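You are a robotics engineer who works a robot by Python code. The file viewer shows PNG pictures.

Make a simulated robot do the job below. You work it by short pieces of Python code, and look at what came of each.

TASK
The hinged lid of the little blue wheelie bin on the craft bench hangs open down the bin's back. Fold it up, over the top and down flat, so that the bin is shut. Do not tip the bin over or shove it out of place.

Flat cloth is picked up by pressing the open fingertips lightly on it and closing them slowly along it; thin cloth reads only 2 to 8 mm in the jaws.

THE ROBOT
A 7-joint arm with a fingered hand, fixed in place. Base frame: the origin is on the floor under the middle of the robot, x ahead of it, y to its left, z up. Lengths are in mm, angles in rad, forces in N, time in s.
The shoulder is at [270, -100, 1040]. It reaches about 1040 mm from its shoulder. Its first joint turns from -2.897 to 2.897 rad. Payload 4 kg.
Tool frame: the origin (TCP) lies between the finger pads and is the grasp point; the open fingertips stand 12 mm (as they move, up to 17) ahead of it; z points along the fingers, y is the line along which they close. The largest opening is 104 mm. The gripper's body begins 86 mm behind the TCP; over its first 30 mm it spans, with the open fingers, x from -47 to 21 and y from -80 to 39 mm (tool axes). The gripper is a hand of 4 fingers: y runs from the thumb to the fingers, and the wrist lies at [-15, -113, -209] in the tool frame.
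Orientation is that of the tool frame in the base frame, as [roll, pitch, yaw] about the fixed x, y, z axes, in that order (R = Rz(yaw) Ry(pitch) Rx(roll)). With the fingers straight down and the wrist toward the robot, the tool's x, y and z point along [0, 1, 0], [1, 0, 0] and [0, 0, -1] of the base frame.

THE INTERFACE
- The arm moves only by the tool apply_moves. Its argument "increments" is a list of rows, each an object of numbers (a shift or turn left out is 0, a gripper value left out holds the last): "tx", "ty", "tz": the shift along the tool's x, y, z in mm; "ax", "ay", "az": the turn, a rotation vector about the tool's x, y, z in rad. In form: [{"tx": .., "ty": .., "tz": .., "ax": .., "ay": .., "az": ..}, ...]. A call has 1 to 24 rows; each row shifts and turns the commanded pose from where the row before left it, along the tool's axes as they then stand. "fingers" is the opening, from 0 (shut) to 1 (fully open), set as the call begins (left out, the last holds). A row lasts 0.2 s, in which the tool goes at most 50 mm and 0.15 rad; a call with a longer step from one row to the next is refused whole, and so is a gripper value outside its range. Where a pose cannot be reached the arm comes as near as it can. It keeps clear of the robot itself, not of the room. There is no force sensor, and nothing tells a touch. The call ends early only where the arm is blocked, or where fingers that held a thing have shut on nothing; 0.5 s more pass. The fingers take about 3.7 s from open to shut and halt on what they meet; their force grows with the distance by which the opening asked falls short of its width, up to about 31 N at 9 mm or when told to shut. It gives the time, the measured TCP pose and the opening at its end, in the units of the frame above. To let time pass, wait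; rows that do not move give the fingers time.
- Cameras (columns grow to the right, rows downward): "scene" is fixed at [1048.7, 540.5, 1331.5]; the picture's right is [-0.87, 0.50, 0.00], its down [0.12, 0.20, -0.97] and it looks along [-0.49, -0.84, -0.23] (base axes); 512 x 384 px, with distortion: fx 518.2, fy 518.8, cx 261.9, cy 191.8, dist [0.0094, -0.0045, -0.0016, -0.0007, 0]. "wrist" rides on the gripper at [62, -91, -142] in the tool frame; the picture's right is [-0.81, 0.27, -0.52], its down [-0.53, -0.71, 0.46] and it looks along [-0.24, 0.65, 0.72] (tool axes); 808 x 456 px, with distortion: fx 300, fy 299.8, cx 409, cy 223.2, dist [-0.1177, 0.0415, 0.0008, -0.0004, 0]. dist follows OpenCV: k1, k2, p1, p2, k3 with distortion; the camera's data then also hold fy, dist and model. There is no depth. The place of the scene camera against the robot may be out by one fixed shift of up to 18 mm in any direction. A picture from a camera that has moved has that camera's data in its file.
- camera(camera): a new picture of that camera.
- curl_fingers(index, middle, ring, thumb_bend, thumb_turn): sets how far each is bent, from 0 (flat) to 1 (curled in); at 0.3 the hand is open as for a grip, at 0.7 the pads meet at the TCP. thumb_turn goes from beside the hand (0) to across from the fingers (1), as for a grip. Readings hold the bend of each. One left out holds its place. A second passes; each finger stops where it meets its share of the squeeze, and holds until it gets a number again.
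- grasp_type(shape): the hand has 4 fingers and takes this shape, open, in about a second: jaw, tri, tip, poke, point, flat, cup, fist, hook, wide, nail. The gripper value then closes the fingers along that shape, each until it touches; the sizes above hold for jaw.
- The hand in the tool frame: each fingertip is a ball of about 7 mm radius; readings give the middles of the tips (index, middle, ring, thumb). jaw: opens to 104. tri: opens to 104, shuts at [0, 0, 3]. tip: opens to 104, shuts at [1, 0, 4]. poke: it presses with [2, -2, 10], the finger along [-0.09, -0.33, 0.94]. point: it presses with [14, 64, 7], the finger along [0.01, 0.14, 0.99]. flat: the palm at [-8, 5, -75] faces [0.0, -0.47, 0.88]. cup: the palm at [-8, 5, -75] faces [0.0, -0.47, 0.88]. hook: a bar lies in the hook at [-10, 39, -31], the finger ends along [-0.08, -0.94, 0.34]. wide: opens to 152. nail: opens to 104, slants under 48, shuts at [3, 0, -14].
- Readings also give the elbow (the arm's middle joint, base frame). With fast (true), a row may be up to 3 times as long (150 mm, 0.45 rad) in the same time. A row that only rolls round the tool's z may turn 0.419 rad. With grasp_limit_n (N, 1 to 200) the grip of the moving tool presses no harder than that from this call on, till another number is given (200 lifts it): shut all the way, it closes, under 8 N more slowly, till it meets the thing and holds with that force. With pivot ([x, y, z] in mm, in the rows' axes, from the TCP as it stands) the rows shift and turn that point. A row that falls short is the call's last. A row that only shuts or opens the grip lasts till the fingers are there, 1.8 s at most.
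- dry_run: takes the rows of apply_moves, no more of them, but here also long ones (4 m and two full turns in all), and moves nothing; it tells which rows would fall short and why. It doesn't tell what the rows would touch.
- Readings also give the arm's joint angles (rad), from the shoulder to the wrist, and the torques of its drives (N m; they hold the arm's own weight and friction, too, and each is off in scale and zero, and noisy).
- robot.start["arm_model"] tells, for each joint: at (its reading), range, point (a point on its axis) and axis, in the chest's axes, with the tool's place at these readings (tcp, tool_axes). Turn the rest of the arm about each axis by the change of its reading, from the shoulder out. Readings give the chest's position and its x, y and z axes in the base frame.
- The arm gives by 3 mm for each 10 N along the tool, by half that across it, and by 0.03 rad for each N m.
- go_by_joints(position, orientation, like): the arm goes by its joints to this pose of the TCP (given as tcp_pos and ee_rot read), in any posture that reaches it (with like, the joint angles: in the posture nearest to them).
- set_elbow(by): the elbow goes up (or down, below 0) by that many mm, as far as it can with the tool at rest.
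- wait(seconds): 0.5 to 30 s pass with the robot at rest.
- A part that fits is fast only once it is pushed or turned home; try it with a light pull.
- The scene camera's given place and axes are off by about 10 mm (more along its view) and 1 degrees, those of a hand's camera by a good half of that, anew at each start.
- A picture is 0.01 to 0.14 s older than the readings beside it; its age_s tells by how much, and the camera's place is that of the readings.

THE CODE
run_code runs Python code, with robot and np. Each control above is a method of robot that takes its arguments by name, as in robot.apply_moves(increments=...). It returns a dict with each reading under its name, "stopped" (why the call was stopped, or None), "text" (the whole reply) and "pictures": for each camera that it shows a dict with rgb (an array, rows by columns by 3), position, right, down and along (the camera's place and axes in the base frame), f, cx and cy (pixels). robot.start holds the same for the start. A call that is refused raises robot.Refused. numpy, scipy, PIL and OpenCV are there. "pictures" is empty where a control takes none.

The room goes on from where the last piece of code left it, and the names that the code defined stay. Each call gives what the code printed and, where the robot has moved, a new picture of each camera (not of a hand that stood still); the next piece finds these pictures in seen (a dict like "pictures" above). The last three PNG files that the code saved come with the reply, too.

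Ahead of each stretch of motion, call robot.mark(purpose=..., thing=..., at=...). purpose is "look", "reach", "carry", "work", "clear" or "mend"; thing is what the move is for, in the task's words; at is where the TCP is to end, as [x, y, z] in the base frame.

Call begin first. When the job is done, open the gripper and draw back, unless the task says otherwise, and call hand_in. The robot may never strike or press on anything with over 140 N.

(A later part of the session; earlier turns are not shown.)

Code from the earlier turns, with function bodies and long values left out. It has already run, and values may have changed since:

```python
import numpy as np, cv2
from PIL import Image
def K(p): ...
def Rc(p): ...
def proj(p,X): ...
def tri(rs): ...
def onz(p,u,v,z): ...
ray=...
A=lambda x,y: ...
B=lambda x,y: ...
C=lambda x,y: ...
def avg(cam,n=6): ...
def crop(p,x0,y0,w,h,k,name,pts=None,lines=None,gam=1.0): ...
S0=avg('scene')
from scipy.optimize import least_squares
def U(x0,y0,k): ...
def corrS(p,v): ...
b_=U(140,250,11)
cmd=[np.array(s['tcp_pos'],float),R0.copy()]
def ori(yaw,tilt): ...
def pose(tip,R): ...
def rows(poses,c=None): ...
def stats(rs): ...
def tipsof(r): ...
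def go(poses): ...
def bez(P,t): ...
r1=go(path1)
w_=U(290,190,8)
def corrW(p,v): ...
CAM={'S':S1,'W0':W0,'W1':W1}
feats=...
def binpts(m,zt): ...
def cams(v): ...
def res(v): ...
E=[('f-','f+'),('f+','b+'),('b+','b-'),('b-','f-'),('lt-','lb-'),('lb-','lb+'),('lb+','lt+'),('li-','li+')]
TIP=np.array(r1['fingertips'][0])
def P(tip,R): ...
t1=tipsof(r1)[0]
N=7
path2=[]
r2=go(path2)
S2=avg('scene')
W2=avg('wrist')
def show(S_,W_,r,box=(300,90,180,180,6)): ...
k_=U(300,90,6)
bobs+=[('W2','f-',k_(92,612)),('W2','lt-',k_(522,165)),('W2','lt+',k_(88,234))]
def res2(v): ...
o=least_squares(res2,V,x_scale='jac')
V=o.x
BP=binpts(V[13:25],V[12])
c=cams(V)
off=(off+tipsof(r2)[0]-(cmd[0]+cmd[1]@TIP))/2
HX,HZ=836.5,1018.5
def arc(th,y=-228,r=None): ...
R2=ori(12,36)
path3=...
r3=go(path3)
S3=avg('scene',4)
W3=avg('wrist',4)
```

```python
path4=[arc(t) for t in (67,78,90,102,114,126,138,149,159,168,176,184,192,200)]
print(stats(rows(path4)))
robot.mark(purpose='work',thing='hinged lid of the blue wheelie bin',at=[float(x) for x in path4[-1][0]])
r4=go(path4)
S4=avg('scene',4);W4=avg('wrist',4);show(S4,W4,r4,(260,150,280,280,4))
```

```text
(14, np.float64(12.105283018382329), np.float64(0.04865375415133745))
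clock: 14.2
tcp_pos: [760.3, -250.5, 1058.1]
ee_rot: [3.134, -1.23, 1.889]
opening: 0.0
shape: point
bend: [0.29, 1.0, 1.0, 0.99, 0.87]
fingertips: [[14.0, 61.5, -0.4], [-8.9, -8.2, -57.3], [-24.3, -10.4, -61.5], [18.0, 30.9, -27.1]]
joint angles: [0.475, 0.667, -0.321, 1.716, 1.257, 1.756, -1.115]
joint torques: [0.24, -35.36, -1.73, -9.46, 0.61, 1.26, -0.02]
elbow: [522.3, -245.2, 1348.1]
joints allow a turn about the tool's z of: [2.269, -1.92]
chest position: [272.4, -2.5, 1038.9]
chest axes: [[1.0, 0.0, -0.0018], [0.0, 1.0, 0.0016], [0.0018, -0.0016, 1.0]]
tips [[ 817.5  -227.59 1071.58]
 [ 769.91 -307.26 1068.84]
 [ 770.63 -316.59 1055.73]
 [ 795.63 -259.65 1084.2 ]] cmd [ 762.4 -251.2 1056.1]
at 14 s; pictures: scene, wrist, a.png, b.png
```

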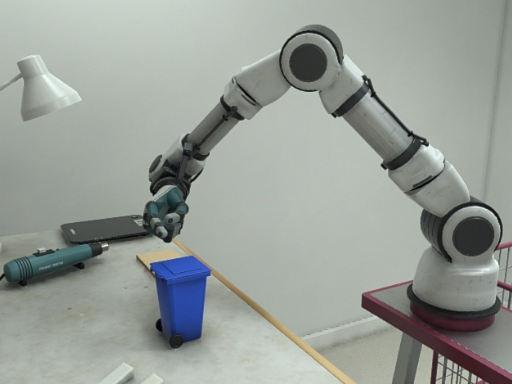

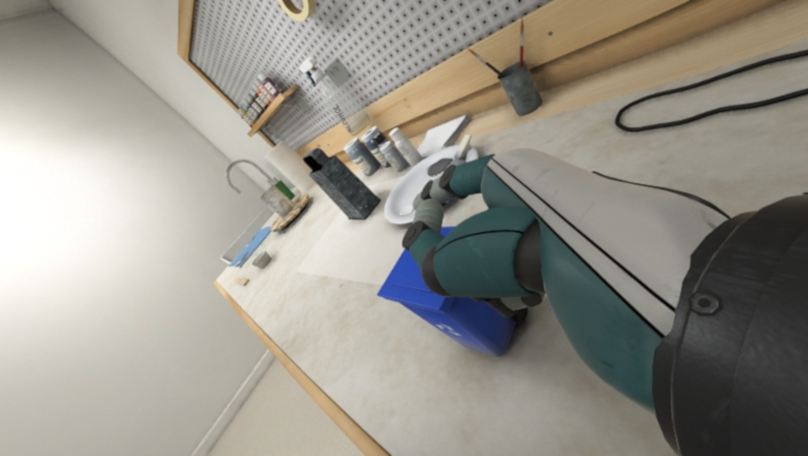

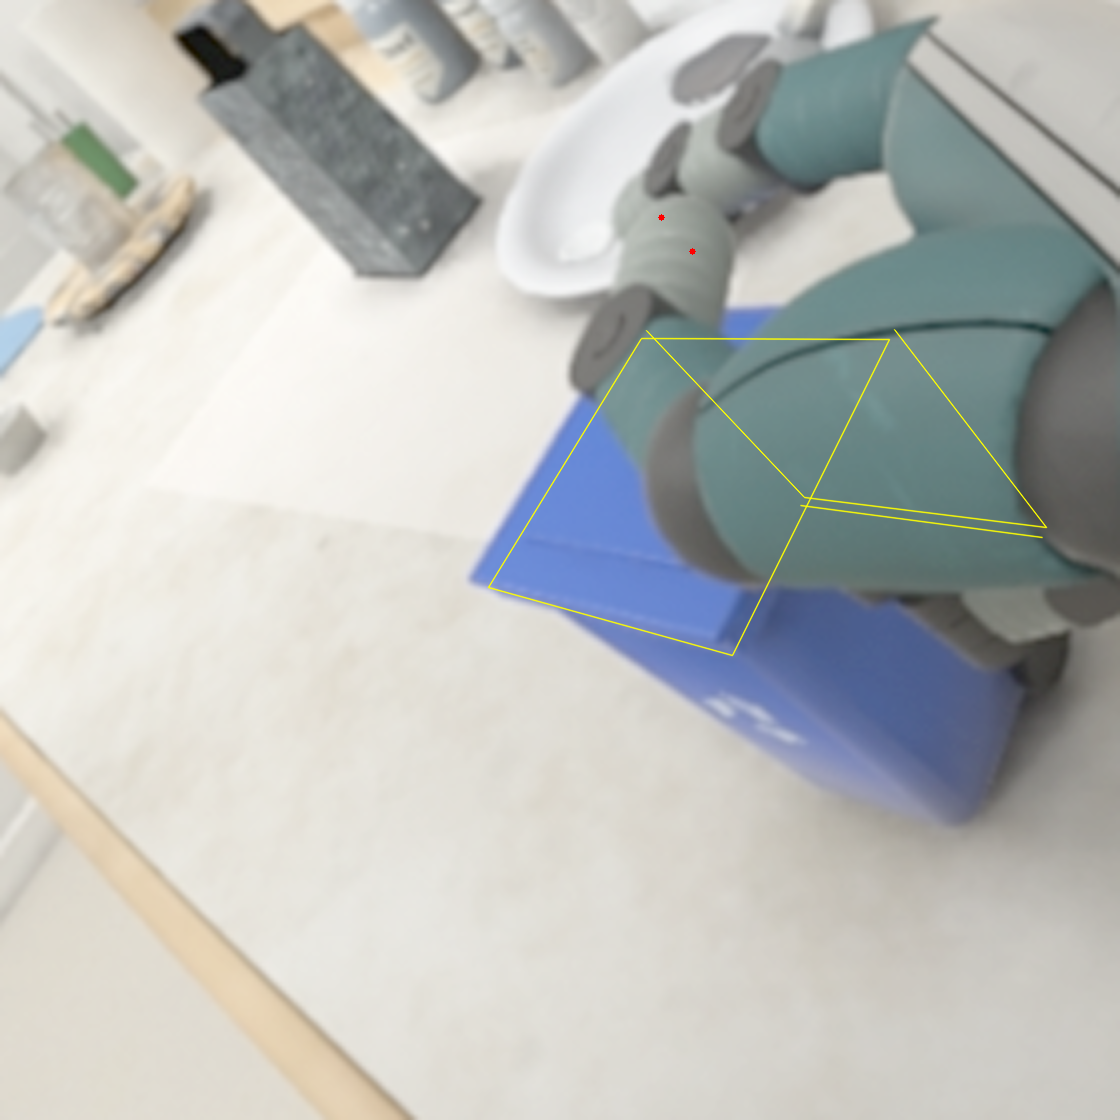

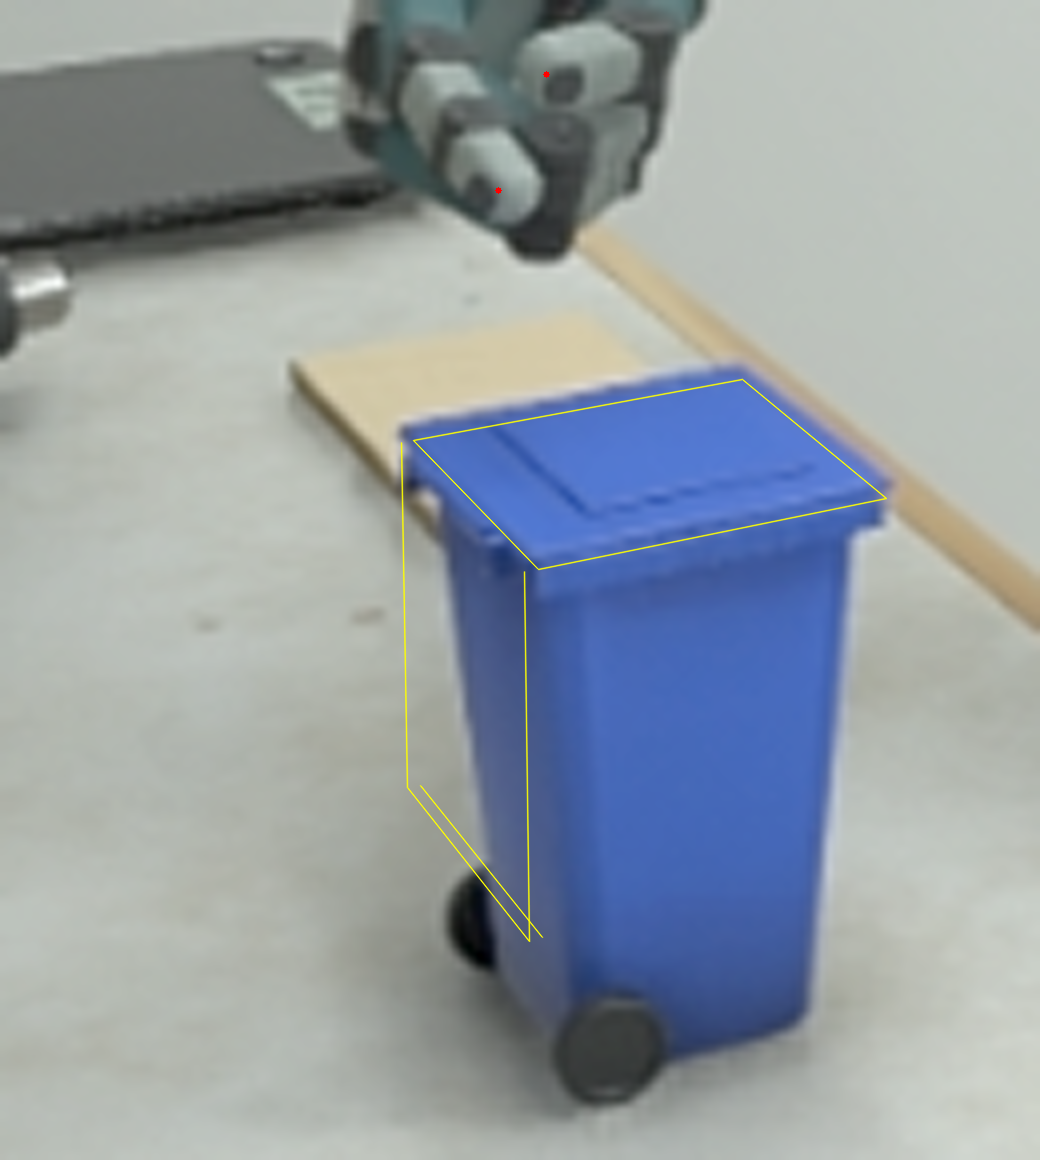

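```python
cs,cw=corrS(S4,V[:6]),corrW(W4,V[6:12]);m_=U(100,210,8);n_=U(260,150,4)
print(tri([ray(cs,*m_(892,482)),ray(cw,*n_(469,578))]),tri([ray(cs,*m_(741,362)),ray(cw,*n_(718,640))]))
o_,d_=ray(cs,*m_(399,430));print('rear corner',o_+d_*(-238.8-o_[1])/d_[1])
crop(S4,145,248,72,48,14,'a.png',gam=.7);crop(W4,365,265,110,80,10,'b.png',gam=.7)
```

```text
(array([ 761.88, -162.81, 1021.95]), [np.float64(0.14462988081539246), np.float64(0.1446298808155406)]) (array([ 762.91, -238.34, 1022.02]), [np.float64(0.06478408161109561), np.float64(0.064784081611197)])
rear corner [ 836.5  -238.8  1020.57]
at 14 s; pictures: a.png, b.png
```

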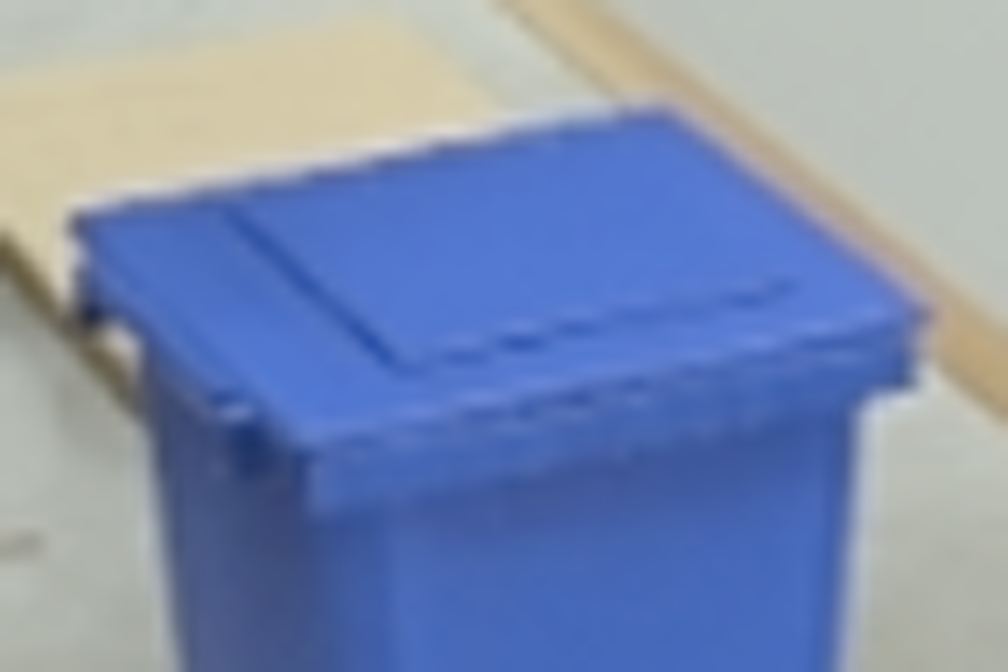

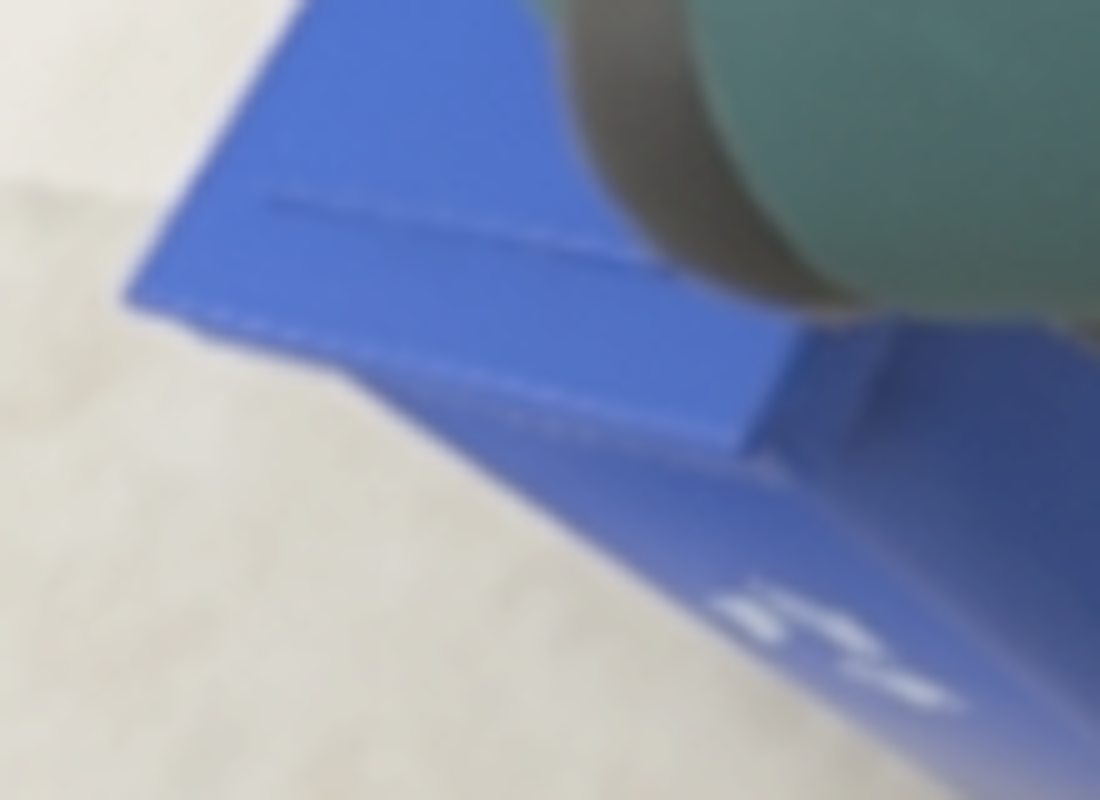

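```python
p0,Rr=cmd[0].copy(),cmd[1].copy();N=6
path5=[[p0+(.4*u+.6*(3*u*u-2*u**3))*np.array([-80,-25,90.]),Rr] for u in np.arange(1,N+1)/N]
robot.mark(purpose='clear',thing='blue wheelie bin',at=[float(x) for x in path5[-1][0]])
r5=go(path5)
print(robot.grasp_type(shape='jaw')['text'])
S5=avg('scene',4);W5=avg('wrist',4)
Image.fromarray(np.hstack([S0['rgb'][245:355,135:220],S5['rgb'][245:355,135:220]])).resize((1360,880),Image.BICUBIC).save('a.png')
```

```text
clock: 15.9
tcp_pos: [679.8, -275.6, 1148.4]
ee_rot: [3.134, -1.23, 1.889]
opening: 0.0
shape: point
bend: [0.29, 1.0, 1.0, 0.99, 0.87]
fingertips: [[14.0, 61.5, -0.4], [-8.9, -8.2, -57.3], [-24.3, -10.4, -61.5], [18.0, 30.9, -27.1]]
joint angles: [0.597, 0.461, -0.314, 1.785, 1.133, 1.859, -1.042]
joint torques: [0.13, -29.45, -0.9, -10.61, 0.71, 1.2, -0.03]
elbow: [448.0, -234.6, 1401.0]
joints allow a turn about the tool's z of: [2.094, -2.094]
chest position: [272.2, -2.5, 1039.0]
chest axes: [[1.0, 0.0001, -0.0017], [-0.0001, 1.0, 0.0016], [0.0017, -0.0016, 1.0]]
tips [[ 737.   -252.69 1161.88]
 [ 689.41 -332.36 1159.14]
 [ 690.13 -341.69 1146.03]
 [ 715.13 -284.75 1174.5 ]] cmd [ 682.4 -276.2 1146.1]
clock: 16.8
tcp_pos: [680.0, -275.5, 1148.2]
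ee_rot: [3.128, -1.23, 1.894]
opening: 93.6
shape: jaw
bend: [0.3, 0.36, 0.38, 0.33, 0.97]
fingertips: [[6.8, 59.0, 3.4], [-10.8, 51.2, 3.5], [-26.7, 49.0, 1.9], [0.8, -55.5, 3.2]]
joint angles: [0.595, 0.463, -0.314, 1.785, 1.133, 1.861, -1.042]
joint torques: [0.31, -29.25, -1.0, -10.56, 0.72, 1.09, -0.03]
elbow: [448.6, -237.0, 1401.7]
chest position: [272.2, -2.5, 1039.0]
chest axes: [[1.0, 0.0, -0.0017], [0.0, 1.0, 0.0016], [0.0017, -0.0016, 1.0]]
at 17 s; pictures: scene, wrist, a.png
```

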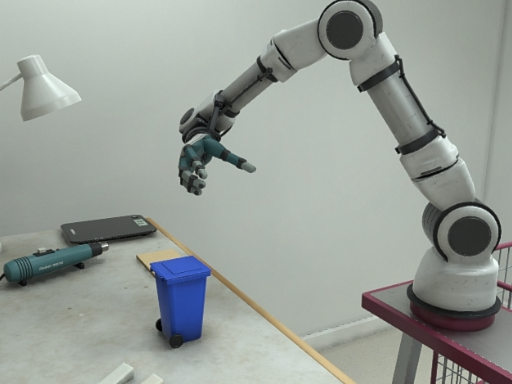

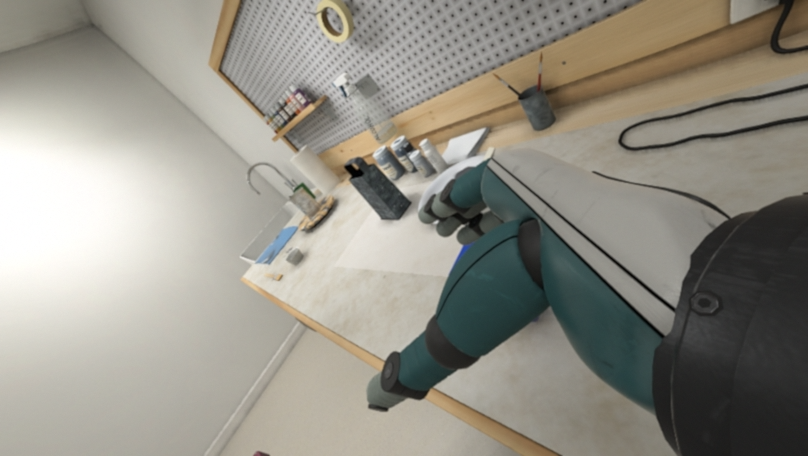

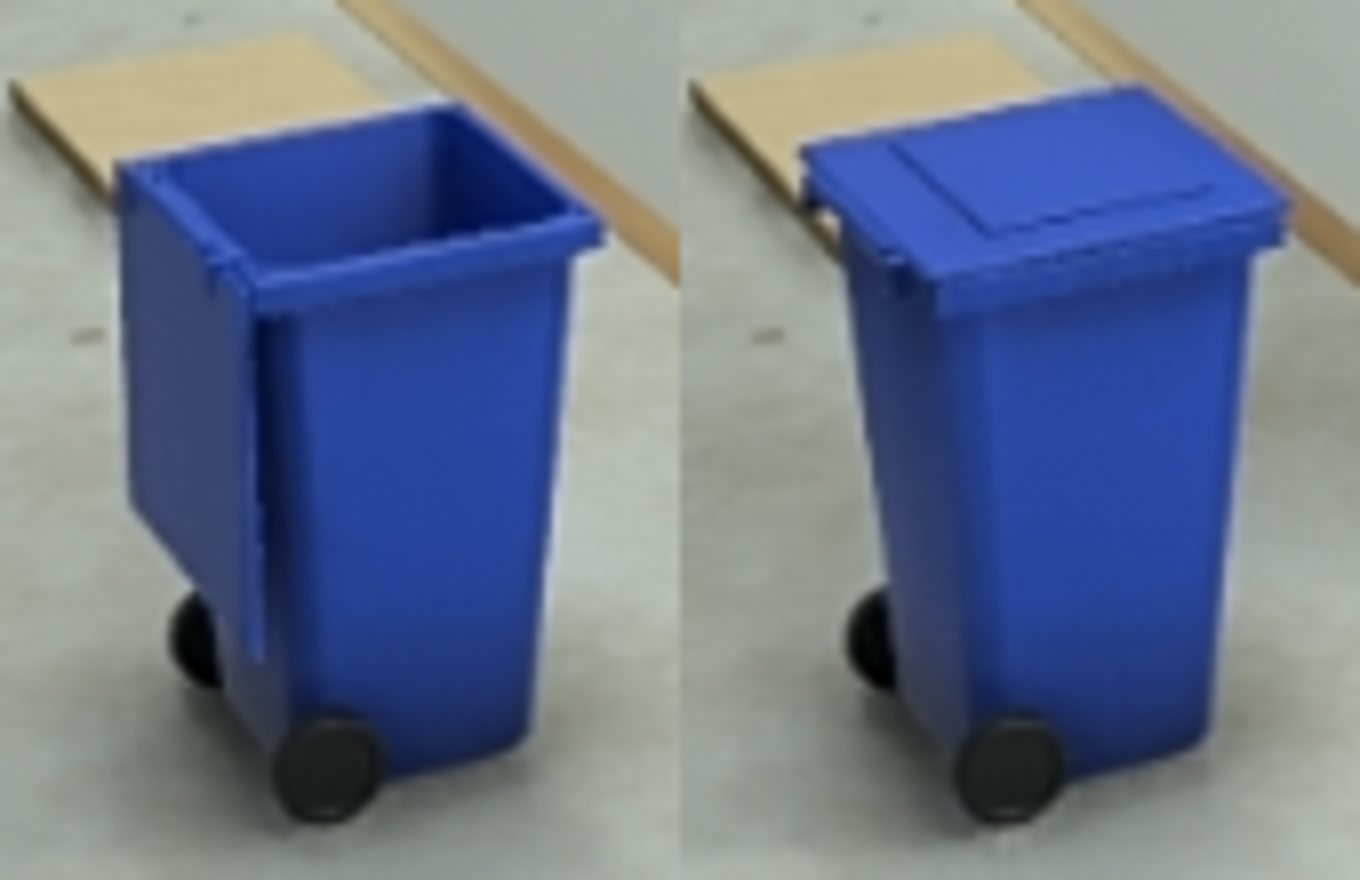

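Request:
hand_in()

```text
Handed in.
```

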